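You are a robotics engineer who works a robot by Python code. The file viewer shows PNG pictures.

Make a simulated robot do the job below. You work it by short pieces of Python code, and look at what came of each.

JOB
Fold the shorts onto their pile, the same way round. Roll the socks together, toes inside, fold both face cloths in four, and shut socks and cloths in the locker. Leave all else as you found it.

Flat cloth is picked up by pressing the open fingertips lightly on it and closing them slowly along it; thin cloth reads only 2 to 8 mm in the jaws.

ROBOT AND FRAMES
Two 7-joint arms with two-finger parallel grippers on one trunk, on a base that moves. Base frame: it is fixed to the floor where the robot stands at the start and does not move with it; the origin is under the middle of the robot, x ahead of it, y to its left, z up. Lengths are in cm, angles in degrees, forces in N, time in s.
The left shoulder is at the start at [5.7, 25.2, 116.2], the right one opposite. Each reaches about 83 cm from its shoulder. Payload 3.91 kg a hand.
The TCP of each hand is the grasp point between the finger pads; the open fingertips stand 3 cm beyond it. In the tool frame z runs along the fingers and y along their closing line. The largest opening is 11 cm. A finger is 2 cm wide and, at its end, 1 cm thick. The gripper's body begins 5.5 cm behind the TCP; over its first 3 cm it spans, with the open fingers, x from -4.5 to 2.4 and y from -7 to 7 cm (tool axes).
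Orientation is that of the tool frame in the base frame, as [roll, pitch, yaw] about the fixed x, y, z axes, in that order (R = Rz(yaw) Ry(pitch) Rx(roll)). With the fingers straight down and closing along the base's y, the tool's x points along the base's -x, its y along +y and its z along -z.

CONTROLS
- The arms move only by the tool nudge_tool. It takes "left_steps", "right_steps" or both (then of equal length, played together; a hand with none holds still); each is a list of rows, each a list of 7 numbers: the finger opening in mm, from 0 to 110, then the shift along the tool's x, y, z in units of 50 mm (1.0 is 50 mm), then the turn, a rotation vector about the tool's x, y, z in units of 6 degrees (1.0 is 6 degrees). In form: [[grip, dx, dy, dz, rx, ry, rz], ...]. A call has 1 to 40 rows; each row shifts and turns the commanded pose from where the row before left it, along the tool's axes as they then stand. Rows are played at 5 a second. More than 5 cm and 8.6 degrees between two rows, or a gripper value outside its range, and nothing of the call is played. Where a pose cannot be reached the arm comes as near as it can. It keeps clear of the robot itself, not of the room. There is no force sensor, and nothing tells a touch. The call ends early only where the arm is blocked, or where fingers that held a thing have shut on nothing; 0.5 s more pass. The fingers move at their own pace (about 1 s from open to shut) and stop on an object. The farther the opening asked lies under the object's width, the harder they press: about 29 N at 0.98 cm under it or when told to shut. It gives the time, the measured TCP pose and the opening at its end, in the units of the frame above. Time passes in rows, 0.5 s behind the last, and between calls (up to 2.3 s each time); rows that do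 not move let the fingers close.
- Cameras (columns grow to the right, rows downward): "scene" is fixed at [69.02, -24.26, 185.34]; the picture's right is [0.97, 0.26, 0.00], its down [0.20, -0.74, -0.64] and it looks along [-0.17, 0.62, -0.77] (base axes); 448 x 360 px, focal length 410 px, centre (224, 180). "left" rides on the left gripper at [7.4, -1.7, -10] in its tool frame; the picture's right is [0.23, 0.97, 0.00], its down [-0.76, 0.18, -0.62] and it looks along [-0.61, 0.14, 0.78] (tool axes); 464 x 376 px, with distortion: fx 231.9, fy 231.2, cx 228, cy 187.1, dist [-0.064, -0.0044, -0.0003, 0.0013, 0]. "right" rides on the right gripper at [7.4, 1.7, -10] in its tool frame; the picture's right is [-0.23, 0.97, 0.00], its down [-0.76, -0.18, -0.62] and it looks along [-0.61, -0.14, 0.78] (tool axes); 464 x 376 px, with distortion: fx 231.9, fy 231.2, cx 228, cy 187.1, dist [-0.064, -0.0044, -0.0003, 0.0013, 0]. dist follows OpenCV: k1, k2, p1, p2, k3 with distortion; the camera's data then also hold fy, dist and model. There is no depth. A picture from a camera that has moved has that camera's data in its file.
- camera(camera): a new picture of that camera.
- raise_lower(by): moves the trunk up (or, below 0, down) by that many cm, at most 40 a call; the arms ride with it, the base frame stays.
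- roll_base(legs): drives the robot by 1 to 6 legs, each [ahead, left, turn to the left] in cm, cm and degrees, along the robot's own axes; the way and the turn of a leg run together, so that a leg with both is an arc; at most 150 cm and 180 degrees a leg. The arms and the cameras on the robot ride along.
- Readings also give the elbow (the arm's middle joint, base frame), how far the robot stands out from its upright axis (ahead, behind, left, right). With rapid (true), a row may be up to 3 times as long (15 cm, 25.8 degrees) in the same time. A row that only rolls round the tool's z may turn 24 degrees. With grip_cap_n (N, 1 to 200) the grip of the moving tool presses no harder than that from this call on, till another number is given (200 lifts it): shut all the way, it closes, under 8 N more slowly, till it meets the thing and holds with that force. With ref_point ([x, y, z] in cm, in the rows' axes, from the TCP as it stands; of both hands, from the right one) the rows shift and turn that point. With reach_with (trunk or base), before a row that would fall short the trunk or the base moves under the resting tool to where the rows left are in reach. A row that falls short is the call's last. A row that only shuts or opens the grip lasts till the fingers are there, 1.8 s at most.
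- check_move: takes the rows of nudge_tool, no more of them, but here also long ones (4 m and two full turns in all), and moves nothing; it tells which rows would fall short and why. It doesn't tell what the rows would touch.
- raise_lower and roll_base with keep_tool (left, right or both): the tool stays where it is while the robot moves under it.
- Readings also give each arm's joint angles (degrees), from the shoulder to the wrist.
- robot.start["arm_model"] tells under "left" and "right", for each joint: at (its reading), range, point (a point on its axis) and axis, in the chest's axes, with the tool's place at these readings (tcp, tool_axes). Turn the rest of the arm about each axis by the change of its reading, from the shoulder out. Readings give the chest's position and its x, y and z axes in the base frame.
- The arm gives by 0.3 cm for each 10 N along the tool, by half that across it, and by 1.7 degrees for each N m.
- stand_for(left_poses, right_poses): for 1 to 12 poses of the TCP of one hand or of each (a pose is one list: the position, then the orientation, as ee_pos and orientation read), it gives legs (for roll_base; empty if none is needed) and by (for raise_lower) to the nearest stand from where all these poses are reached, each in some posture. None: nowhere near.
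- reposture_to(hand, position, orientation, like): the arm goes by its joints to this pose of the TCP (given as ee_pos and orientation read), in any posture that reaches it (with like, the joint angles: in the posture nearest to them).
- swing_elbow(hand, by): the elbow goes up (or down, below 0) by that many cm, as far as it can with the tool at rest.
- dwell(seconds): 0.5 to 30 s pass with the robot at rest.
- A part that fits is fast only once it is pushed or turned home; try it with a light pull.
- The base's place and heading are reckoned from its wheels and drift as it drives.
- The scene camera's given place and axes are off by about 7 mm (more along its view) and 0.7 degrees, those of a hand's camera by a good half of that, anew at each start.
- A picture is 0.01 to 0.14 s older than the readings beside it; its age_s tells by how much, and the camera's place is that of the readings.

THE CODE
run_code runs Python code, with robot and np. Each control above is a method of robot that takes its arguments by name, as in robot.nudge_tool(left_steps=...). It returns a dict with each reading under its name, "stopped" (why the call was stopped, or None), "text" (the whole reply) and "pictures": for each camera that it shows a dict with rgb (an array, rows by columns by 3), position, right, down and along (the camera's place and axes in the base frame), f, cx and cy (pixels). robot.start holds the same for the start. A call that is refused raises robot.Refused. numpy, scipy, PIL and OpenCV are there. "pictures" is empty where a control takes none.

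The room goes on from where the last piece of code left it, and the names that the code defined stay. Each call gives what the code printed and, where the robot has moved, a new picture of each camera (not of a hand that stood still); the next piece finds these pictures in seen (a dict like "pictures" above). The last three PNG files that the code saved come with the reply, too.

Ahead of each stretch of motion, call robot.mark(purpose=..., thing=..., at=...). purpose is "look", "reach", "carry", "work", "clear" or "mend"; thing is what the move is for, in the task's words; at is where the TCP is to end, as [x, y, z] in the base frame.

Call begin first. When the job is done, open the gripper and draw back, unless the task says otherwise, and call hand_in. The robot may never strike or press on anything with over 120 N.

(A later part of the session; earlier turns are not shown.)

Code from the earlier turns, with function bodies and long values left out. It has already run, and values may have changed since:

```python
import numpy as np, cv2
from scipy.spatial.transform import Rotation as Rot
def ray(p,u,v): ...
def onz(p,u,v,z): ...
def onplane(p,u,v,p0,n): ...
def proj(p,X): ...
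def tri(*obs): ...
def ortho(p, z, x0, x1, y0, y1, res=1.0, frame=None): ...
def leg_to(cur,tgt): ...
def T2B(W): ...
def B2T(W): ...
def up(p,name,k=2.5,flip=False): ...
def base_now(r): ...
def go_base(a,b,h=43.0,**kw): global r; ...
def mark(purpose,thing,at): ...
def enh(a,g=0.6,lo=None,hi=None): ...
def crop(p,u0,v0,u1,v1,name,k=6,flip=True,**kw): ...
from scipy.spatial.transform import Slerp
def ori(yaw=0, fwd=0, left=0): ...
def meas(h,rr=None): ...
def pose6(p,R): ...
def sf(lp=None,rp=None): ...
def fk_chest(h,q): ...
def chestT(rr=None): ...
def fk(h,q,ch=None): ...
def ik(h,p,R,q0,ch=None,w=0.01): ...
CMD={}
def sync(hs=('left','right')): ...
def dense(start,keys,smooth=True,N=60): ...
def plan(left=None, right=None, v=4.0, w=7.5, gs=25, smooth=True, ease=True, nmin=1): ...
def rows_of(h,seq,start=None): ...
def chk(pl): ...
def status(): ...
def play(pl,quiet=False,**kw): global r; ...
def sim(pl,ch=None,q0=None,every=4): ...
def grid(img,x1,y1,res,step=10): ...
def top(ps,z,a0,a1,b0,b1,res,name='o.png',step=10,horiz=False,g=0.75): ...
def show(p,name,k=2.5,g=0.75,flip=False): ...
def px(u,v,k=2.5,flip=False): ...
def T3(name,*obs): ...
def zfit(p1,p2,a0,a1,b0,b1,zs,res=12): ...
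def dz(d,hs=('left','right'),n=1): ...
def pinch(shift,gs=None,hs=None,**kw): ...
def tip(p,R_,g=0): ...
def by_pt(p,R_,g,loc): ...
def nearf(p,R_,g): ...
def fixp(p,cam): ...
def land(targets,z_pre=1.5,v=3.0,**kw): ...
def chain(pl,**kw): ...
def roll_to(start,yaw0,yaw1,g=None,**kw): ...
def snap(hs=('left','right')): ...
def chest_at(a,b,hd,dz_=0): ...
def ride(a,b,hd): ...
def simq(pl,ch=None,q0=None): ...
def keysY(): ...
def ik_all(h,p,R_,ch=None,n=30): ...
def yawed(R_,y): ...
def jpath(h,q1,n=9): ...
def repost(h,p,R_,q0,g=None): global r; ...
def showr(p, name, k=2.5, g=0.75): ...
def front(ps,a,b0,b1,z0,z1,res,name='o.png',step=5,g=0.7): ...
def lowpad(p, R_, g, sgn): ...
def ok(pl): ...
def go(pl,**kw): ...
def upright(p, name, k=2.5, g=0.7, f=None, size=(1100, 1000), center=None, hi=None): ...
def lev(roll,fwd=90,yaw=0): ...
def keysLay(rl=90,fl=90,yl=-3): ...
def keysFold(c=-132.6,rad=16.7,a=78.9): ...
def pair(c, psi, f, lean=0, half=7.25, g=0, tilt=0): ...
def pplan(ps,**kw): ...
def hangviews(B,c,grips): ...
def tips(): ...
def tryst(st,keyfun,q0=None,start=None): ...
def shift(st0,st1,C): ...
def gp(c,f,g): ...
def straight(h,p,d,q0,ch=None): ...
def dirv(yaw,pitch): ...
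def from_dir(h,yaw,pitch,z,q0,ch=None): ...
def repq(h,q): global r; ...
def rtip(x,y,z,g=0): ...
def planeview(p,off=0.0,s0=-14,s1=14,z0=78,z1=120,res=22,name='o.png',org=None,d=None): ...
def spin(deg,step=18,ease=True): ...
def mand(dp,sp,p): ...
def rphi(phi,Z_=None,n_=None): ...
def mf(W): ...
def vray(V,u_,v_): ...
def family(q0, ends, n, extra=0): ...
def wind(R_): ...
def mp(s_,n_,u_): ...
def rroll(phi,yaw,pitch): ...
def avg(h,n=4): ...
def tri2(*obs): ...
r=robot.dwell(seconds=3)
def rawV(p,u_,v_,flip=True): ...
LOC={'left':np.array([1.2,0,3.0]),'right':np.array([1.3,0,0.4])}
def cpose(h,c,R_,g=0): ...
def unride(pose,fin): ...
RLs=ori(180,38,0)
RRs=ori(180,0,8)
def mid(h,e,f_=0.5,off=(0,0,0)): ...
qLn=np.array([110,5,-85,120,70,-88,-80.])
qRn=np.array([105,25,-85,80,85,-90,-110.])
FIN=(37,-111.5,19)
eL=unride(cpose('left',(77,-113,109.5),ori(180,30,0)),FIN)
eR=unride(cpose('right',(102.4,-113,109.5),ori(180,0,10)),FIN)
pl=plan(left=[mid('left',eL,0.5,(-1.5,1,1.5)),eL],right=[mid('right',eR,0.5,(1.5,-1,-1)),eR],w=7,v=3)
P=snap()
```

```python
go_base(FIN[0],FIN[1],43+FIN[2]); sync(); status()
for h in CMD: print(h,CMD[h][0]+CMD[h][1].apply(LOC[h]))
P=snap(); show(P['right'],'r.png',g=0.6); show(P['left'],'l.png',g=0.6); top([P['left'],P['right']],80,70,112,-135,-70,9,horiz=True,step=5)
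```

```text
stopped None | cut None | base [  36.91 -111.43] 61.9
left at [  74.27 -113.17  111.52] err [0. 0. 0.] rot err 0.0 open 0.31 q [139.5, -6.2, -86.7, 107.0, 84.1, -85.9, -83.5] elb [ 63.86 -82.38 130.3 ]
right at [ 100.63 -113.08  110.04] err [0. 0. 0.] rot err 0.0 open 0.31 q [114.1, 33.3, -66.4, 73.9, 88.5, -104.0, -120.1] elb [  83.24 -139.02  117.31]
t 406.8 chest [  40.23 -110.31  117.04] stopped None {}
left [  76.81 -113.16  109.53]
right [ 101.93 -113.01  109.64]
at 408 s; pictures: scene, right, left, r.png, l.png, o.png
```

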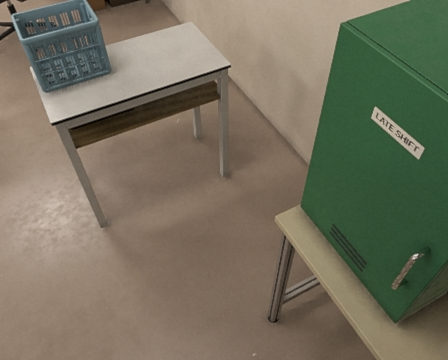

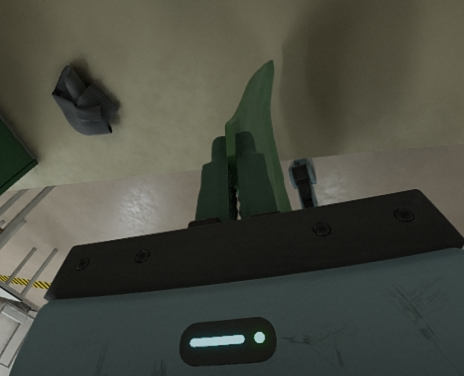

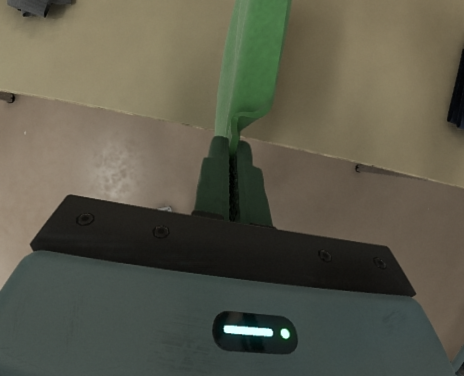

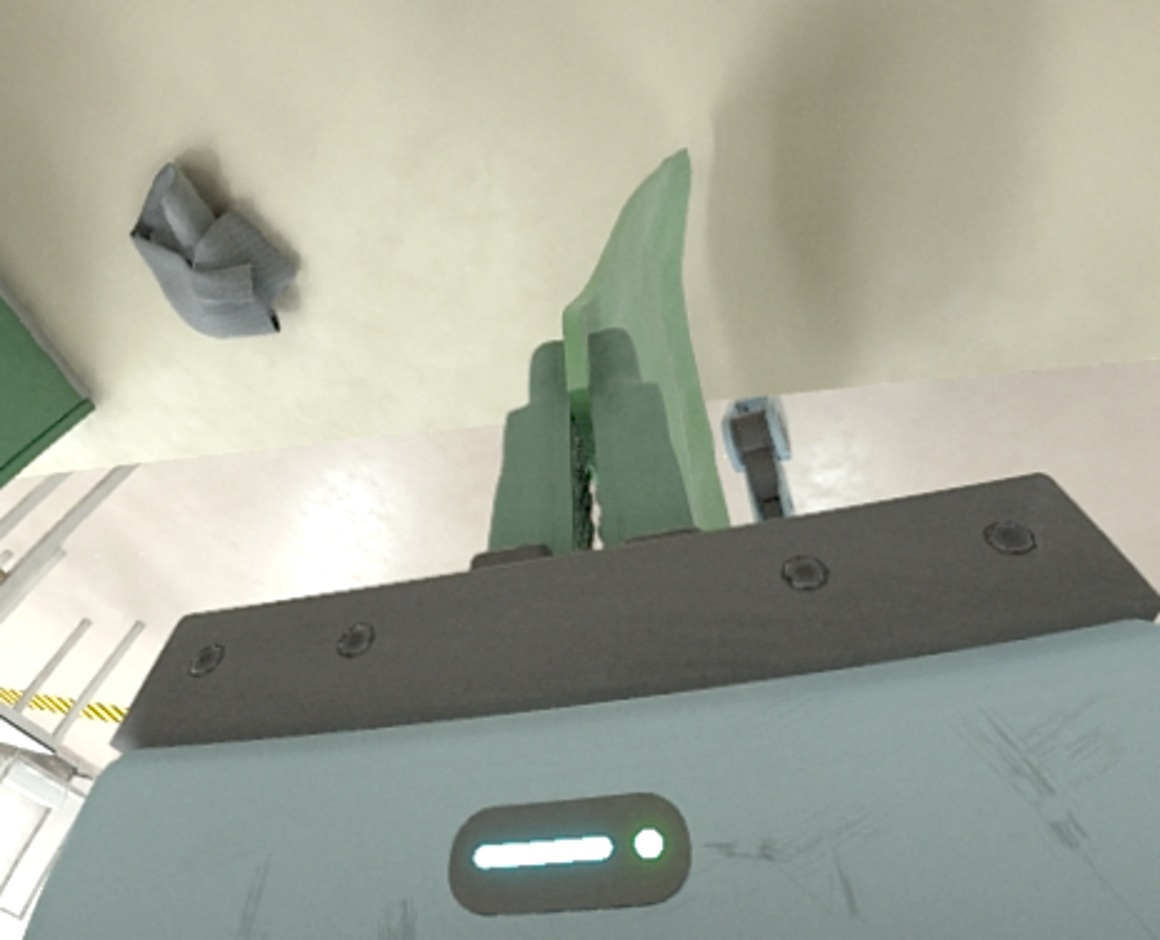

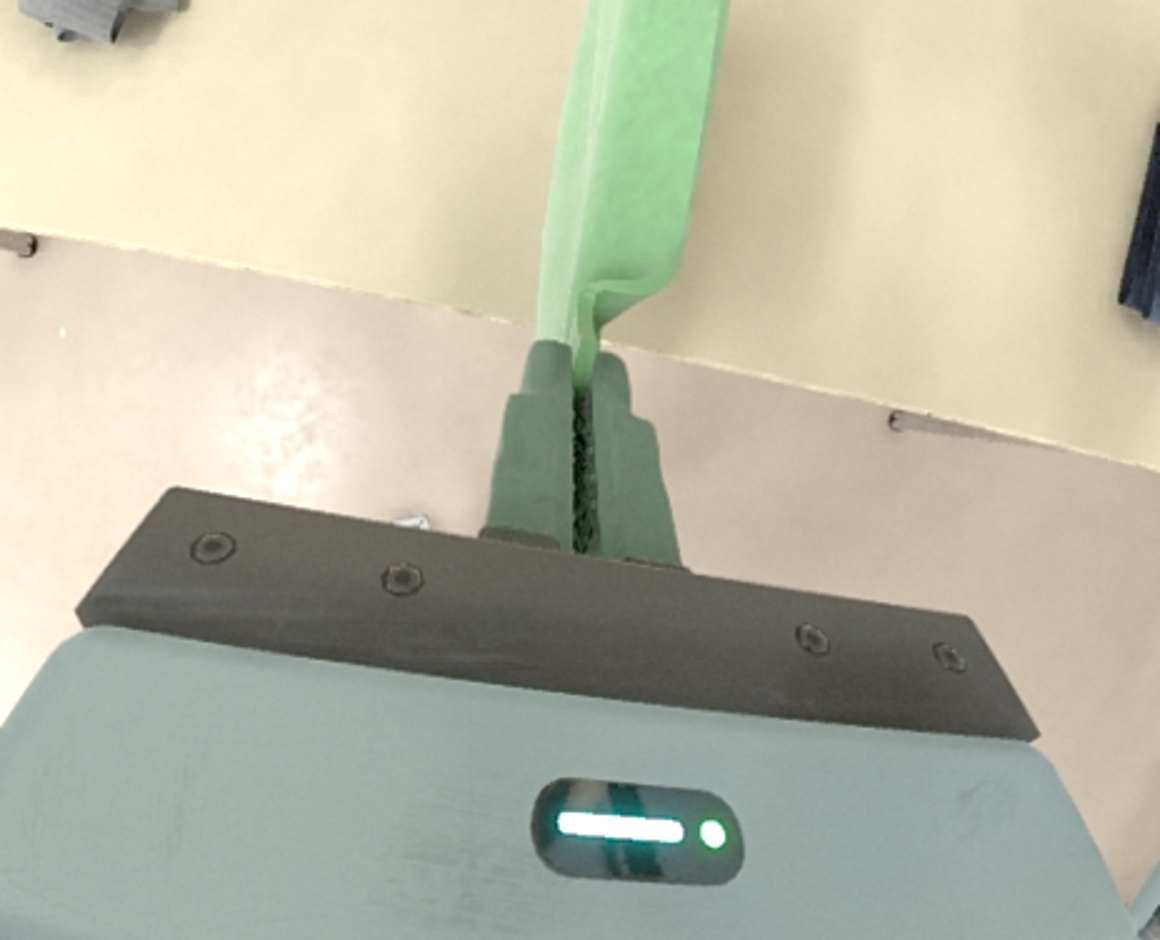

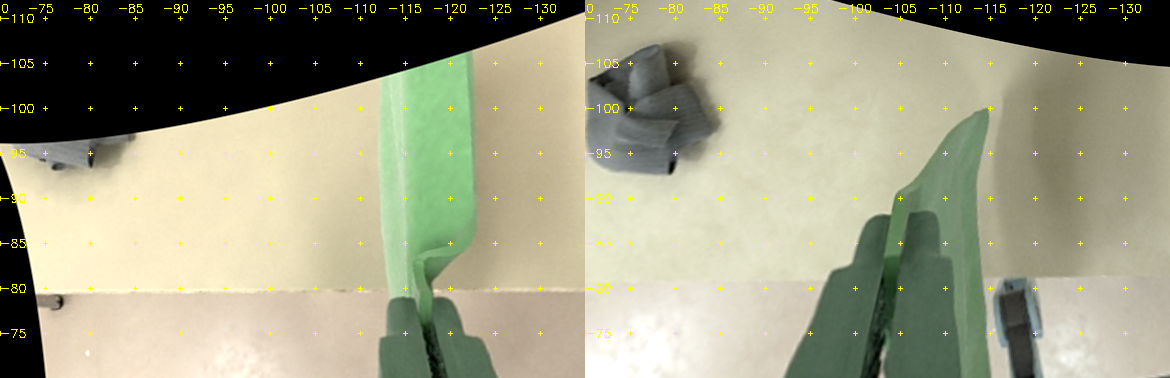

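```python
def two(pts,aA=76.9,aB=102.1,RLf=None,RRf=None,**kw):
    L_=[];R__=[]
    for b_,z_,ln in pts:
        L_.append(cpose('left',(aA,b_,z_),RLf(ln) if RLf else ori(180,30,0)*Rot.from_euler('z',ln,degrees=True)))
        R__.append(cpose('right',(aB,b_,z_+0.8),RRf(ln) if RRf else ori(180,0,8+ln)))
    return plan(left=L_,right=R__,**kw)
pl=two([(-112.5,106,0),(-109.5,102.5,-3),(-105,98,-5),(-100.5,94.2,-5)],v=1.7,RLf=lambda ln:ori(180,30,ln))
print(simq(pl)); go(pl)
P=snap(); show(P['right'],'r.png',g=0.6); show(P['left'],'l.png',g=0.6); top([P['left'],P['right']],80.4,70,112,-125,-85,15,horiz=True,step=5)
```

```text
{'left': (array([0., 0.]), 3, array([ 125.,   16., -106.,  127.,   58.,  -71.,  -79.]), array([31., 17., 41., 17., 81., 30., 89.])), 'right': (array([0., 0.]), 12, array([ 106.,   12.,  -76.,   53.,   78.,  -93., -121.]), array([56., 35., 71., 51., 76., 11., 51.]))}
left at [  74.42 -100.38   96.2 ] err [ 0.06 -0.11  0.01] rot err 0.4 open 0.31 q [124.5, 16.0, -106.2, 127.1, 58.3, -71.1, -79.9] elb [ 62.29 -69.29 121.39]
right at [ 100.77 -100.49   95.3 ] err [-0.03  0.03 -0.1 ] rot err 0.2 open 0.31 q [105.3, 11.4, -74.2, 53.2, 76.3, -93.2, -120.9] elb [  82.51 -126.32  111.99]
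t 411.2 chest [  40.28 -110.31  117.1 ] stopped None {"left joints allow a turn about the tool's z of": [130.0, -290.0], "right joints allow a turn about the tool's z of": [300.0, -50.0]}
at 411 s; pictures: scene, right, left, r.png, l.png, o.png
```

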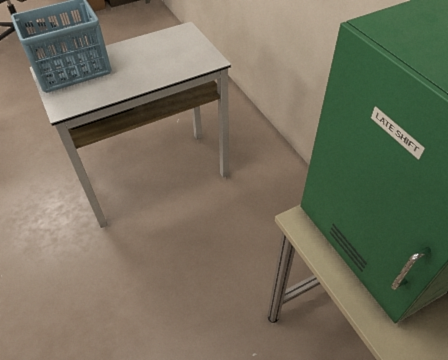

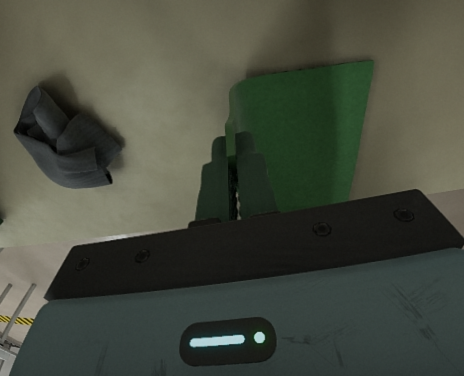

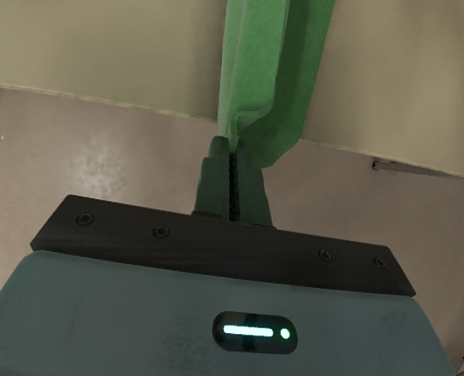

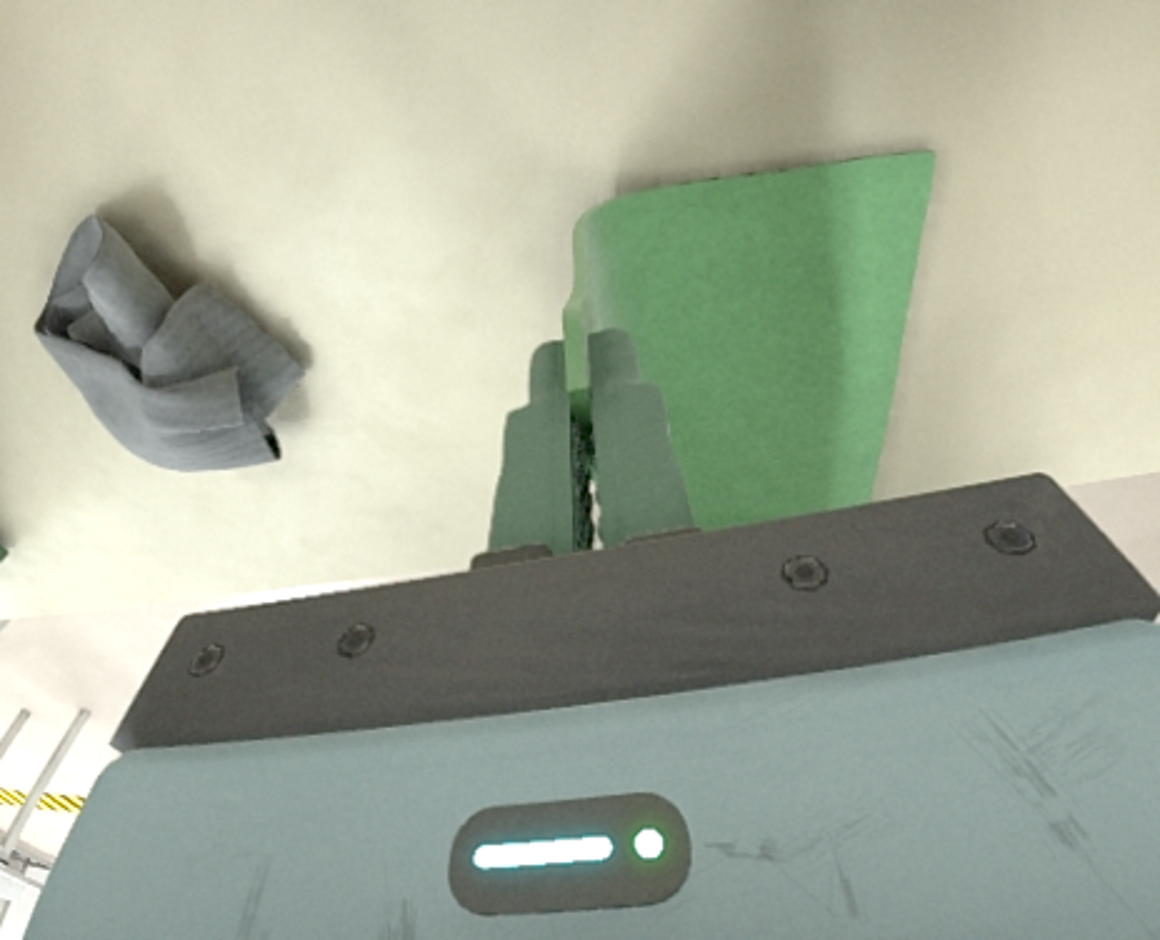

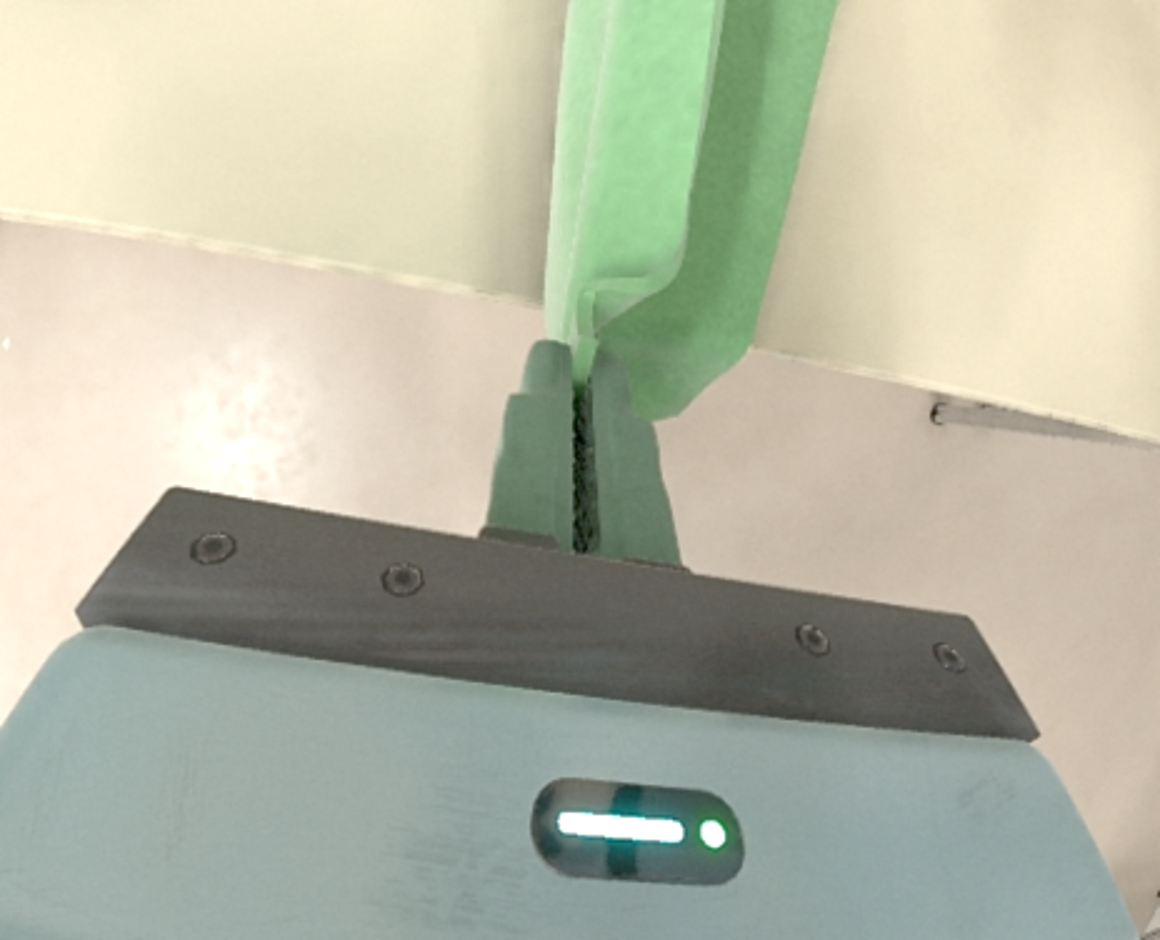

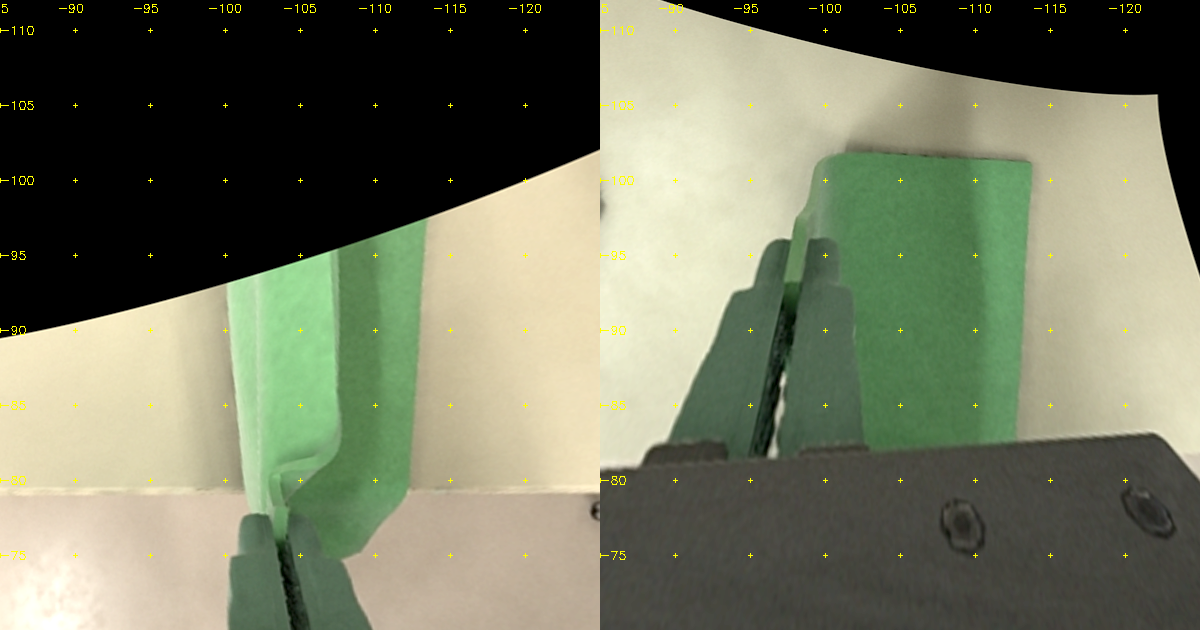

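```python
for h in CMD: print(h,'tips',CMD[h][0]+CMD[h][1].apply([0,0,3]))
KL=[((75.9,-103.5,91.8),ori(172,33,0)),((75.8,-107.2,87.5),ori(157,38,7)),((75.7,-109.7,83.4),ori(143,43,13)),((75.7,-110.2,81.5),ori(137,45,15))]
KR=[((100.4,-104,91),ori(180,0,13)),((100.2,-108,87),ori(179,0,27)),((100.05,-110.6,83.3),ori(178,0,39)),((100.0,-111.1,81.6),ori(177,0,44))]
pl=plan(left=[tip(*k) for k in KL],right=[tip(*k) for k in KR],v=1.7,w=5)
print(simq(pl)); go(pl)
P=snap(); show(P['right'],'r.png',g=0.6); show(P['left'],'l.png',g=0.6); top([P['left'],P['right']],80.6,70,108,-122,-90,18,horiz=True,step=2)
```

```text
left tips [  75.86 -100.53   93.6 ]
right tips [ 100.8  -100.36   92.4 ]
{'left': (array([0., 0.]), 11, array([ 110.,  -21., -124.,  104.,   42.,  -94., -104.]), array([ 45.,   2.,  23.,  17., 107.,  21.,  68.])), 'right': (array([0., 0.]), 1, array([  73.,   43.,  -55.,   78.,   96.,  -58., -143.]), array([66., 37., 74., 55., 68., 23., 29.]))}
left at [  73.66 -110.9    83.61] err [0.05 0.   0.08] rot err 0.3 open 0.31 q [103.6, -17.3, -119.6, 103.7, 35.9, -98.1, -110.3] elb [ 66.4  -87.74 109.08]
right at [ 100.03 -113.15   83.78] err [0.03 0.03 0.02] rot err 0.4 open 0.31 q [73.5, 42.8, -56.1, 77.5, 96.2, -57.8, -142.8] elb [  76.77 -146.41  100.49]
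t 415.2 chest [  40.28 -110.29  117.06] stopped None {"left joints allow a turn about the tool's z of": [0.0, -240.0], "right joints allow a turn about the tool's z of": [320.0, -30.0]}
at 415 s; pictures: scene, right, left, r.png, l.png, o.png
```

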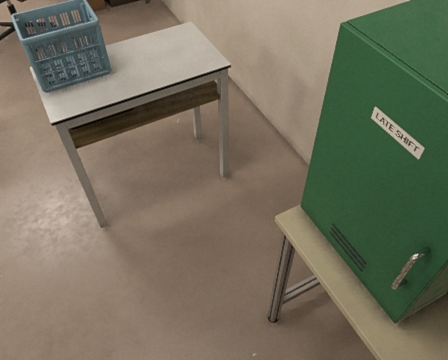

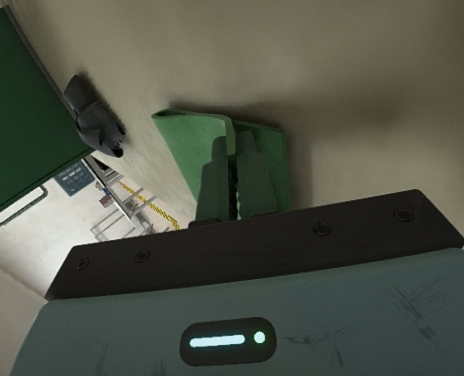

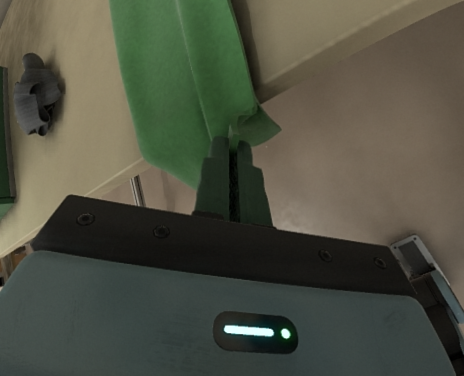

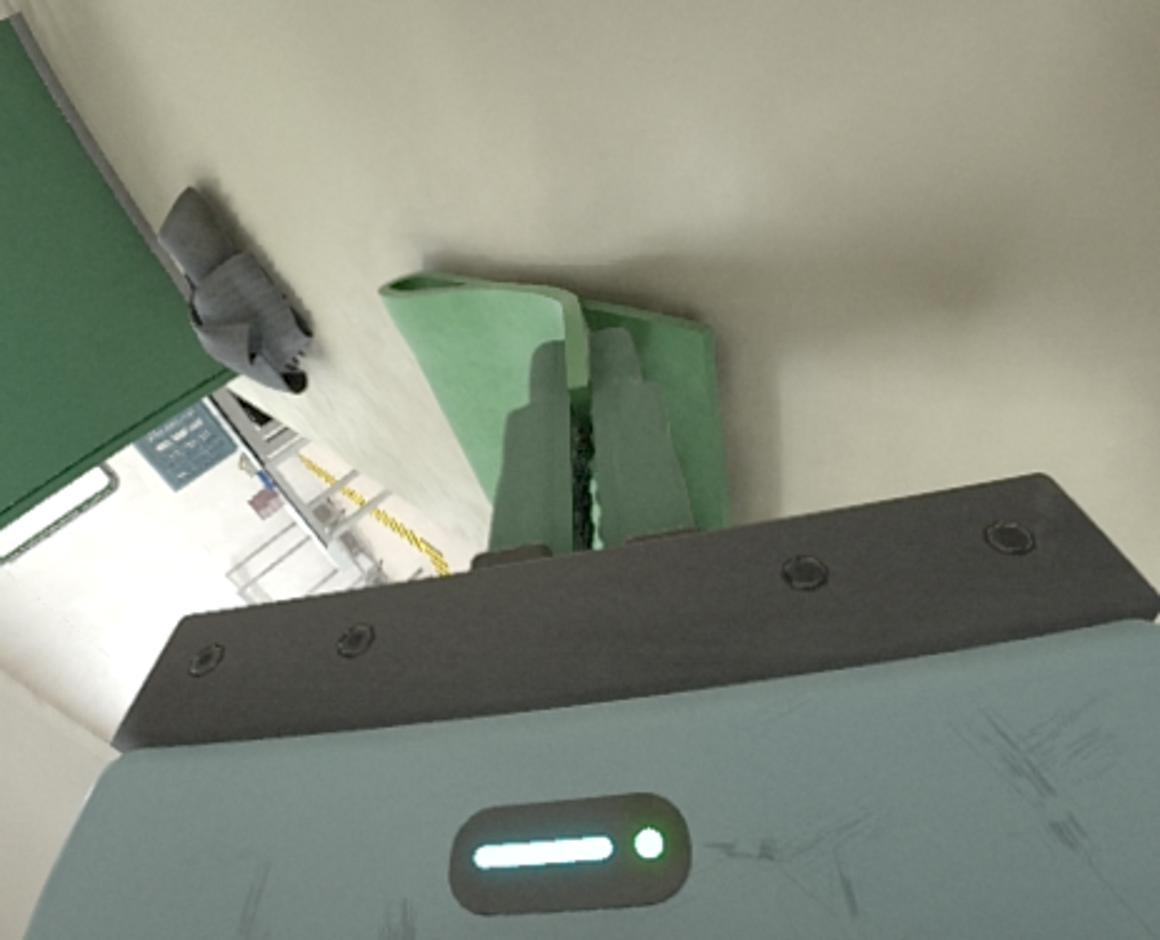

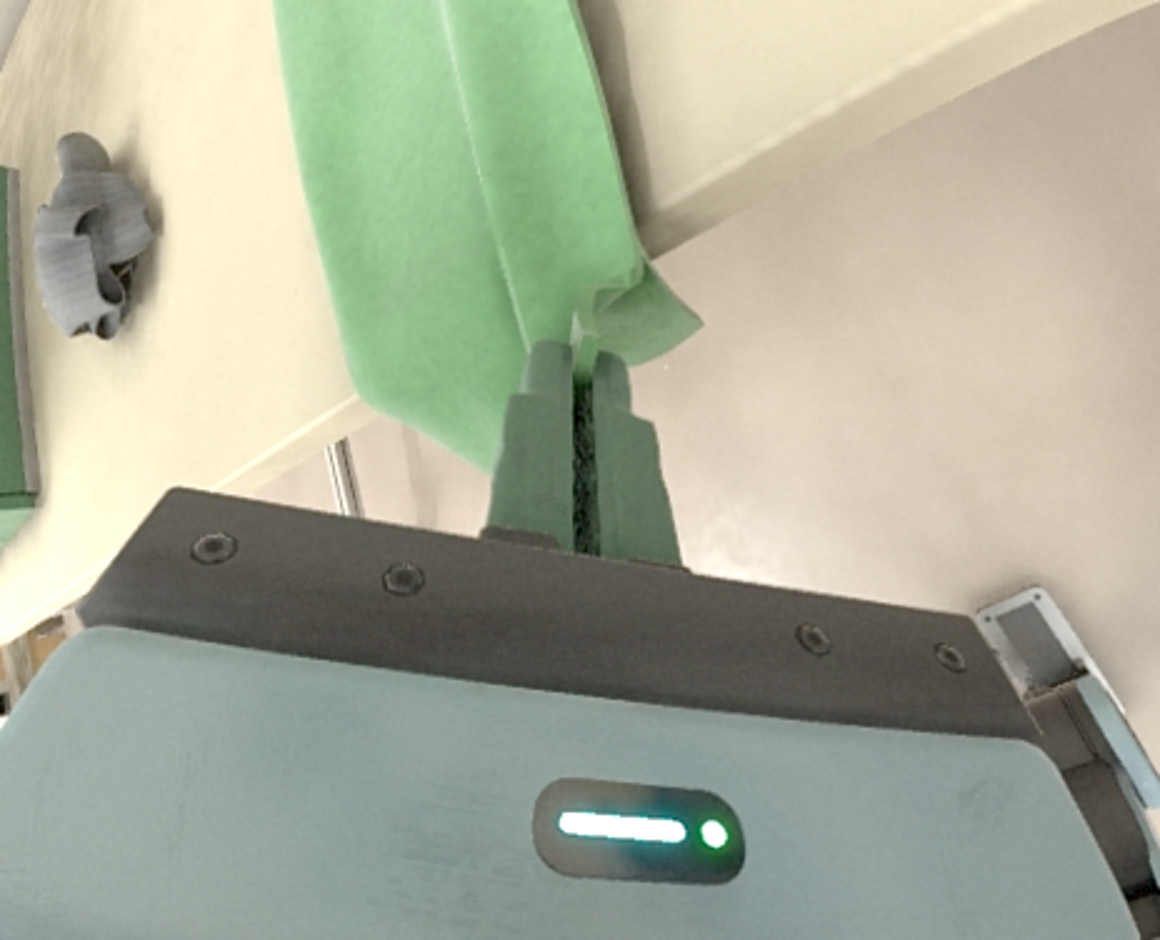

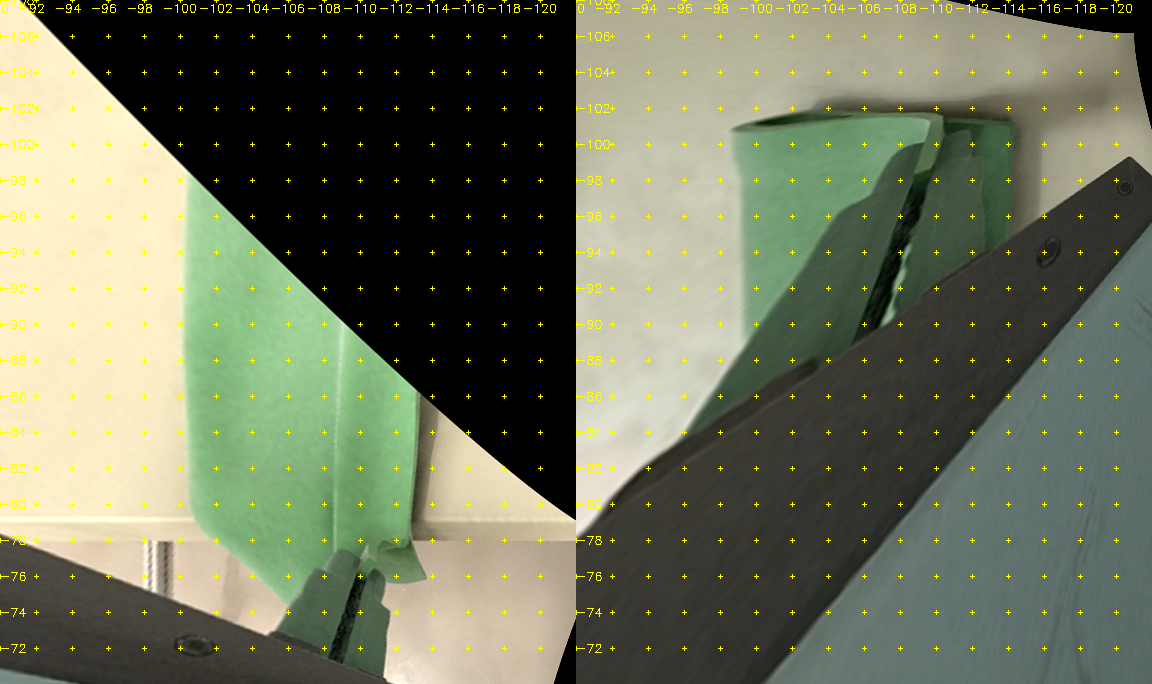

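```python
def release(h,g,n=3):
    p,R_,_=CMD[h]; sg=np.sign(-R_.apply([0,1,0])[2]); t0=p+R_.apply([0,sg*0.15,3])
    return [lowpad(t0,R_,x,sg) for x in np.linspace(12.5,g,n)]
pl={'left':release('left',22),'right':release('right',22)}
pL,RL_,_=pl['left'][-1]; pR,RR_,_=pl['right'][-1]
pl=chain(pl,left=[(pL+[-2.2,-0.3,0.6],RL_,24),(pL+[-3.5,1,5],ori(137,38,10),30),((72,-104,94),ori(120,25,0),45)],
            right=[(pR+[0,-3.2,1.0],RR_,24),(pR+[0,-6,5],RR_,30),((99,-123,98),ori(178,0,30),45)],v=2.2)
mark('clear','face cloths',(99,-123,98))
print(simq(pl)); go(pl)
P=snap(); show(P['right'],'r.png',g=0.6); show(P['left'],'l.png',g=0.6); top([P['left'],P['right']],80.6,70,108,-122,-90,18,horiz=True,step=2)
```

```text
{'left': (array([0., 0.]), 11, array([ 115.,    8., -100.,  124.,   60.,  -85., -140.]), array([ 55.,   6.,  28.,  20., 104.,  13.,  32.])), 'right': (array([0., 0.]), 8, array([  87.,   58.,  -54.,   92.,   96.,  -80., -130.]), array([83., 65., 91., 52., 63., 35., 29.]))}
left at [  72.05 -103.95   94.08] err [0.05 0.05 0.08] rot err 0.2 open 4.62 q [115.6, 7.6, -100.2, 123.6, 60.8, -84.8, -139.9] elb [ 64.82 -73.57 116.39]
right at [  99.06 -123.03   98.02] err [ 0.06 -0.03  0.02] rot err 0.2 open 4.37 q [88.3, 57.9, -56.0, 91.9, 96.6, -79.3, -130.2] elb [  76.52 -152.85  109.01]
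t 418.5 chest [  40.3  -110.31  116.98] stopped None {"left joints allow a turn about the tool's z of": [50.0, -330.0], "right joints allow a turn about the tool's z of": [300.0, -40.0]}
at 419 s; pictures: scene, right, left, r.png, l.png, o.png
```

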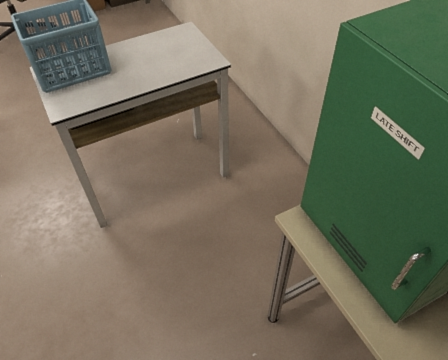

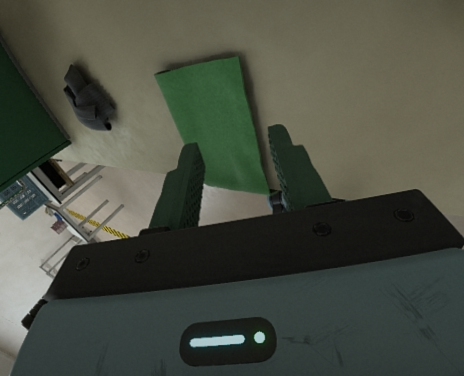

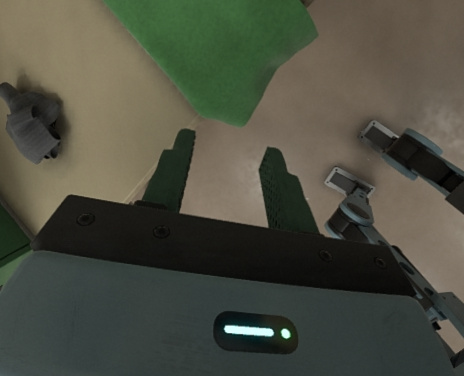

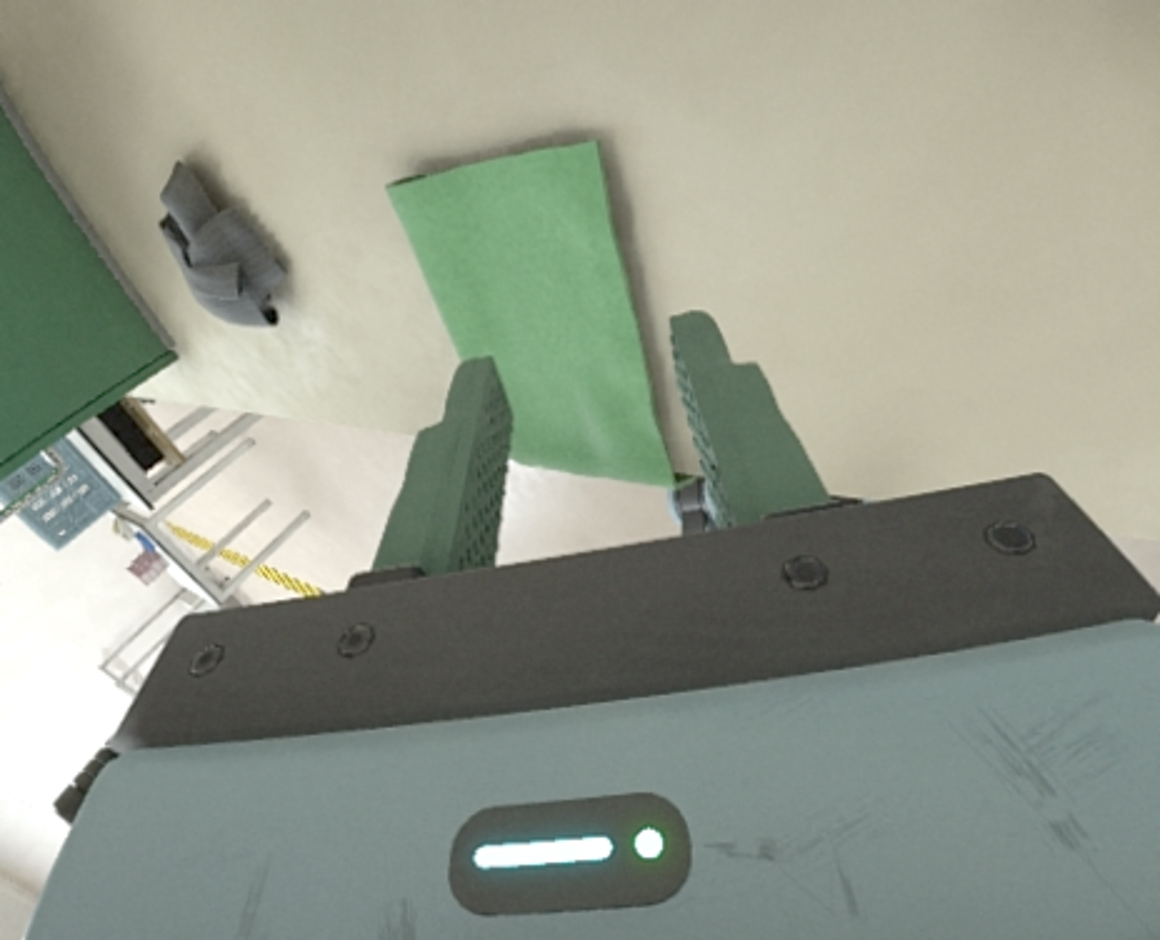

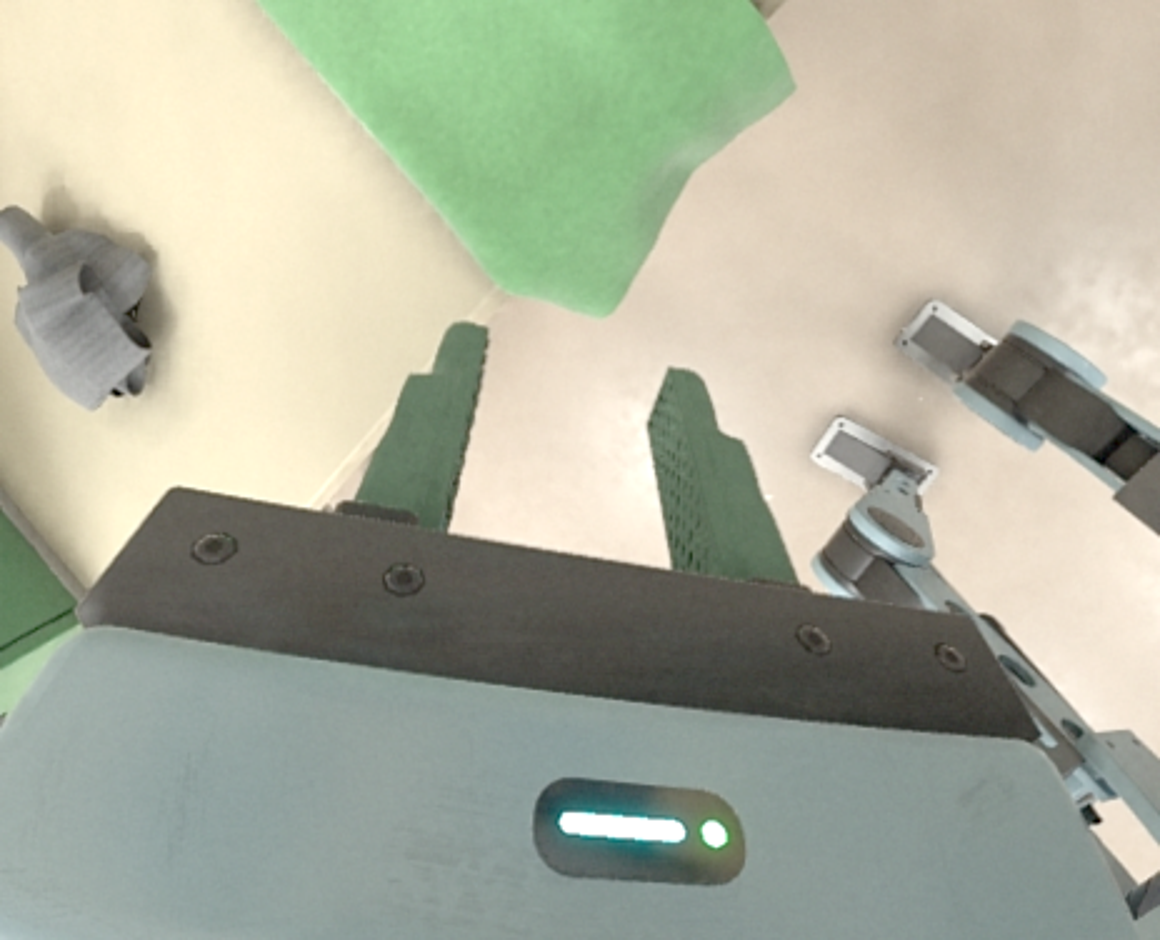

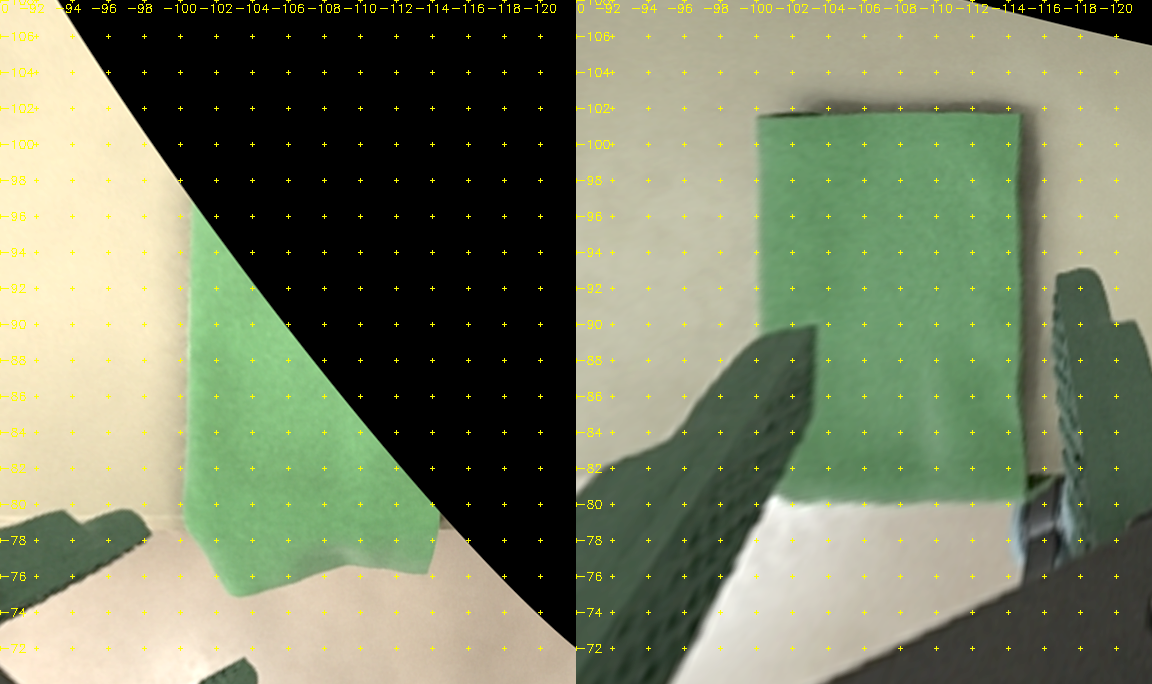

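```python
RLv=lev(-90,90,-4); pv=np.array([68.5,-106.5,79.0])
qv,e,er=ik('left',pv,RLv,np.array([20,10,-70,100,-91,-56,0.])); print(np.round(qv),e,er); jpath('left',qv)
for S_ in ik_all('left',pv,RLv,n=14)[:6]: print(round(S_[0]),np.round(S_[1]),S_[2])
```

```text
[ 22.  15. -72. 103. -90. -50.   3.] 0.0013255546923826912 0.009079755934703665
  0.00 [  72.   -104.01   94.05] z-axis [ 0.42  0.   -0.91] elb [ 64.84 -73.58 116.37] wr [  64.03 -104.02  111.32]
  0.12 [  75.25 -107.62   92.74] z-axis [ 0.55 -0.18 -0.81] elb [ 64.07 -73.32 109.76] wr [  64.75 -104.14  108.2 ]
  0.25 [  77.98 -109.65   91.84] z-axis [ 0.68 -0.29 -0.67] elb [ 62.06 -73.47 103.42] wr [  65.05 -104.16  104.65]
  0.38 [  79.91 -110.07   90.8 ] z-axis [ 0.8  -0.31 -0.52] elb [ 58.9 -74.   97.6] wr [  64.78 -104.15  100.66]
  0.50 [  80.66 -109.27   89.26] z-axis [ 0.89 -0.27 -0.37] elb [ 54.7  -74.89  92.54] wr [  63.77 -104.15   96.33]
  0.62 [  79.92 -107.87   87.14] z-axis [ 0.95 -0.19 -0.24] elb [ 49.64 -76.06  88.44] wr [  61.85 -104.21   91.77]
  0.75 [  77.59 -106.58   84.59] z-axis [ 0.98 -0.11 -0.14] elb [ 43.91 -77.45  85.45] wr [  58.89 -104.38   87.18]
  0.88 [  73.73 -105.99   81.81] z-axis [ 1.   -0.07 -0.05] elb [ 37.73 -78.99  83.7 ] wr [  54.79 -104.7    82.83]
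  1.00 [  68.5 -106.5   79. ] z-axis [ 1.   -0.07 -0.  ] elb [ 31.36 -80.59  83.25] wr [  49.54 -105.17   79.01]
37 [ 18.  14. -68. 103. -93. -46.   3.] [ 29.86 -81.77  83.23]
37 [  50.   16. -104.  103.  -71.  -78.    8.] [ 44.41 -75.59  86.2 ]
34 [ 13.  11. -62. 103. -98. -40.   4.] [ 27.67 -83.82  83.37]
32 [  10.    9.  -58.  103. -102.  -36.    5.] [ 26.34 -85.33  83.58]
30 [   6.    7.  -53.  103. -108.  -31.    8.] [ 24.77 -87.44  84.01]
26 [   1.    3.  -48.  103. -116.  -25.   12.] [ 23.31 -89.91  84.68]
at 419 s; pictures: none, as the robot has not moved
```

```python
pv=np.array([68,-106.3,87.5])
qv,e,er=ik('left',pv,RLv,np.array([45,20,-88,112,-70,-60,8.])); print(np.round(qv),e,er); jpath('left',qv)
```

```text
[ 40.  19. -90. 119. -70. -70. -11.] 0.005560353697460622 0.027832635621121975
  0.00 [  72.   -104.01   94.05] z-axis [ 0.42  0.   -0.91] elb [ 64.84 -73.58 116.37] wr [  64.03 -104.02  111.32]
  0.12 [  74.   -106.01   92.27] z-axis [ 0.53 -0.12 -0.84] elb [ 64.16 -72.99 110.98] wr [  63.85 -103.73  108.17]
  0.25 [  75.44 -107.44   90.9 ] z-axis [ 0.64 -0.21 -0.74] elb [ 62.65 -72.68 105.74] wr [  63.23 -103.53  104.92]
  0.38 [  76.24 -108.23   89.83] z-axis [ 0.74 -0.25 -0.62] elb [ 60.34 -72.65 100.81] wr [  62.13 -103.45  101.63]
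  0.50 [  76.31 -108.4    88.97] z-axis [ 0.83 -0.26 -0.49] elb [ 57.3  -72.87  96.31] wr [  60.53 -103.5    98.37]
  0.62 [  75.55 -108.07   88.28] z-axis [ 0.9  -0.23 -0.37] elb [ 53.6  -73.32  92.38] wr [  58.42 -103.68   95.24]
  0.75 [  73.91 -107.46   87.76] z-axis [ 0.95 -0.18 -0.24] elb [ 49.36 -73.96  89.11] wr [  55.78 -103.98   92.31]
  0.88 [  71.37 -106.79   87.47] z-axis [ 0.99 -0.12 -0.12] elb [ 44.68 -74.76  86.6 ] wr [  52.65 -104.42   89.7 ]
  1.00 [  68.   -106.3    87.49] z-axis [ 1.   -0.07  0.  ] elb [ 39.7  -75.66  84.9 ] wr [  49.04 -104.96   87.49]
at 419 s; pictures: none, as the robot has not moved
```

```python
mark('reach','face cloths',(75.5,-107.4,80))
repost('left',pv,RLv,qv)
pl=plan(left=[((68.5,-106.8,78.8),RLv,100)],v=2.8); go(pl)
P=snap(); V=upright(P['left'],'l.png',center=(78,-107,79),f=800,g=0.6)
```

```text
left ik [ 40.  19. -90. 119. -70. -70. -11.] 0.0 stopped None
left at [  68.42 -106.83   78.85] err [-0.08 -0.03  0.05] rot err 0.2 open 9.97 q [63.9, 9.3, -120.9, 101.9, -59.1, -93.5, 15.7] elb [ 51.78 -76.71  89.49]
right at [  99.05 -123.01   97.99] err [ 0.05 -0.01 -0.01] rot err 0.2 open 4.37 q [88.2, 57.9, -56.0, 91.9, 96.6, -79.3, -130.2] elb [  76.52 -152.85  109.01]
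t 424.1 chest [  40.29 -110.3   117.  ] stopped None {"left joints allow a turn about the tool's z of": [210.0, -160.0]}
at 424 s; pictures: scene, left, l.png
```

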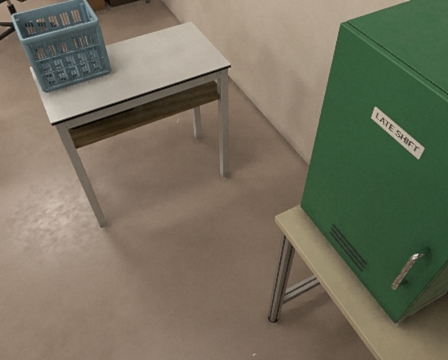

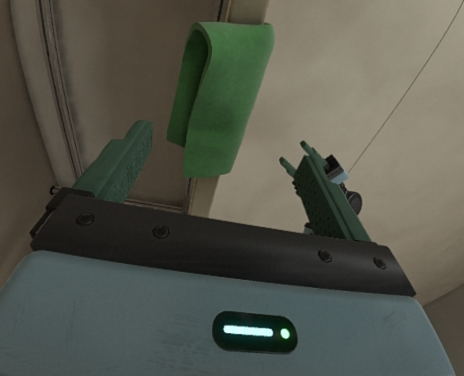

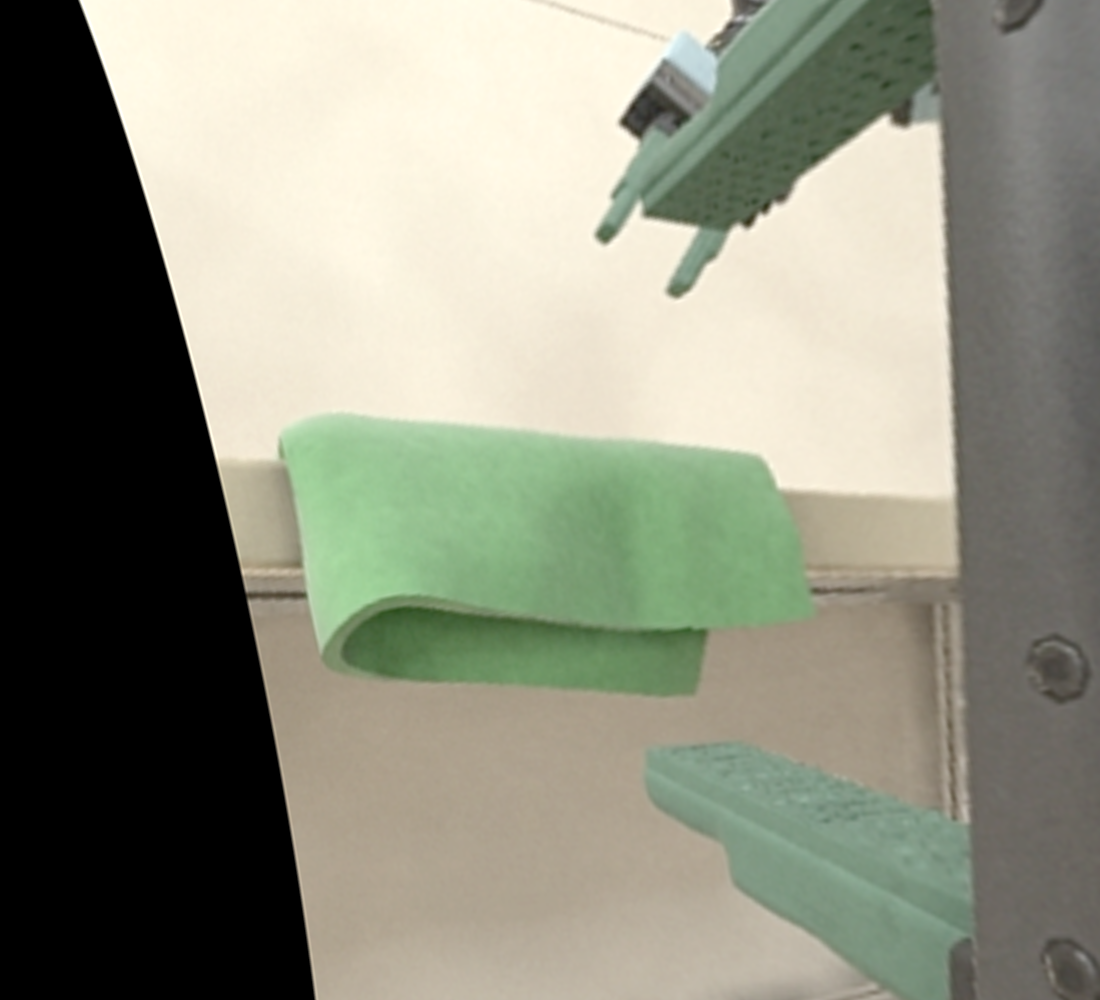

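```python
def onb(V,uv,b_):
    o_,d_=vray(V,*uv); o_=B2T(o_); d_=B2T(d_); return (o_+d_*(b_-o_[1])/d_[1]).round(1)
def ona(V,uv,a_):
    o_,d_=vray(V,*uv); o_=B2T(o_); d_=B2T(d_); return (o_+d_*(a_-o_[0])/d_[0]).round(1)
print('D',[onb(V,(697,692),b_) for b_ in(-112,-113)],'A',onb(V,(815,618),-114.3),'fold',[ona(V,(325,660),a_) for a_ in(75,76,77)])
print('low mid',[ona(V,(560,690),a_) for a_ in(76,77,78,79)])
print('edge top',ona(V,(860,497),80),ona(V,(250,461),80),'under',ona(V,(860,571),80))
```

```text
D [array([  78.9, -112. ,   73.7]), array([  80.4, -113. ,   73.4])] A [  76.5 -114.3   75.9] fold [array([  75. , -101. ,   75.4]), array([  76. , -101.1,   75.3]), array([  77. , -101.2,   75.2])]
low mid [array([  76. , -106.4,   74.4]), array([  77. , -106.8,   74.3]), array([  78. , -107.3,   74.1]), array([  79. , -107.7,   73.9])]
edge top [  80.  -119.5   79.7] [ 80.  -99.7  79.9] under [  80.  -119.4   77.2]
at 424 s; pictures: none, as the robot has not moved
```

```python
bm=-107.3
def lp(a_,z_,g,R_=None,b_=None): return lowpad((a_,bm if b_ is None else b_,z_),RLv if R_ is None else R_,g,-1)
print(lp(71.5,73.8,100)[0])
pl=plan(left=[lp(76,73.0,104),lp(82.6,73.0,104)],v=2.6)
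pl['left']+=[lp(a_,z_,g) for a_,z_,g in [(82.5,73.5,102),(82.1,74.0,97),(81.3,74.4,93),(80.3,74.9,88),(79.2,75.7,80),(78.3,77.0,68),(77.7,78.4,54),(77.4,79.6,42)]]
print(simq(pl)); go(pl)
P=snap(); V=upright(P['left'],'l.png',center=(78,-107,80),f=700,g=0.6); show(P['right'],'r.png',g=0.6)
```

```text
[  68.51 -107.09   78.8 ]
{'left': (array([0., 0.]), 4, array([  70.,    8., -116.,  101.,  -52.,  -88.,   15.]), array([100.,  27.,  27.,  43., 106.,  23., 149.]))}
left at [  74.34 -107.09   81.72] err [-0.07  0.    0.02] rot err 0.3 open 4.26 q [69.2, 8.1, -115.4, 101.2, -52.5, -87.9, 14.6] elb [ 54.48 -76.63  91.69]
right at [  99.04 -123.     97.98] err [ 0.04  0.   -0.02] rot err 0.2 open 4.37 q [88.1, 57.9, -56.0, 91.9, 96.6, -79.2, -130.3] elb [  76.52 -152.85  109.01]
t 427.3 chest [  40.26 -110.3   117.04] stopped None {"left joints allow a turn about the tool's z of": [210.0, -170.0]}
at 427 s; pictures: scene, left, l.png, r.png
```

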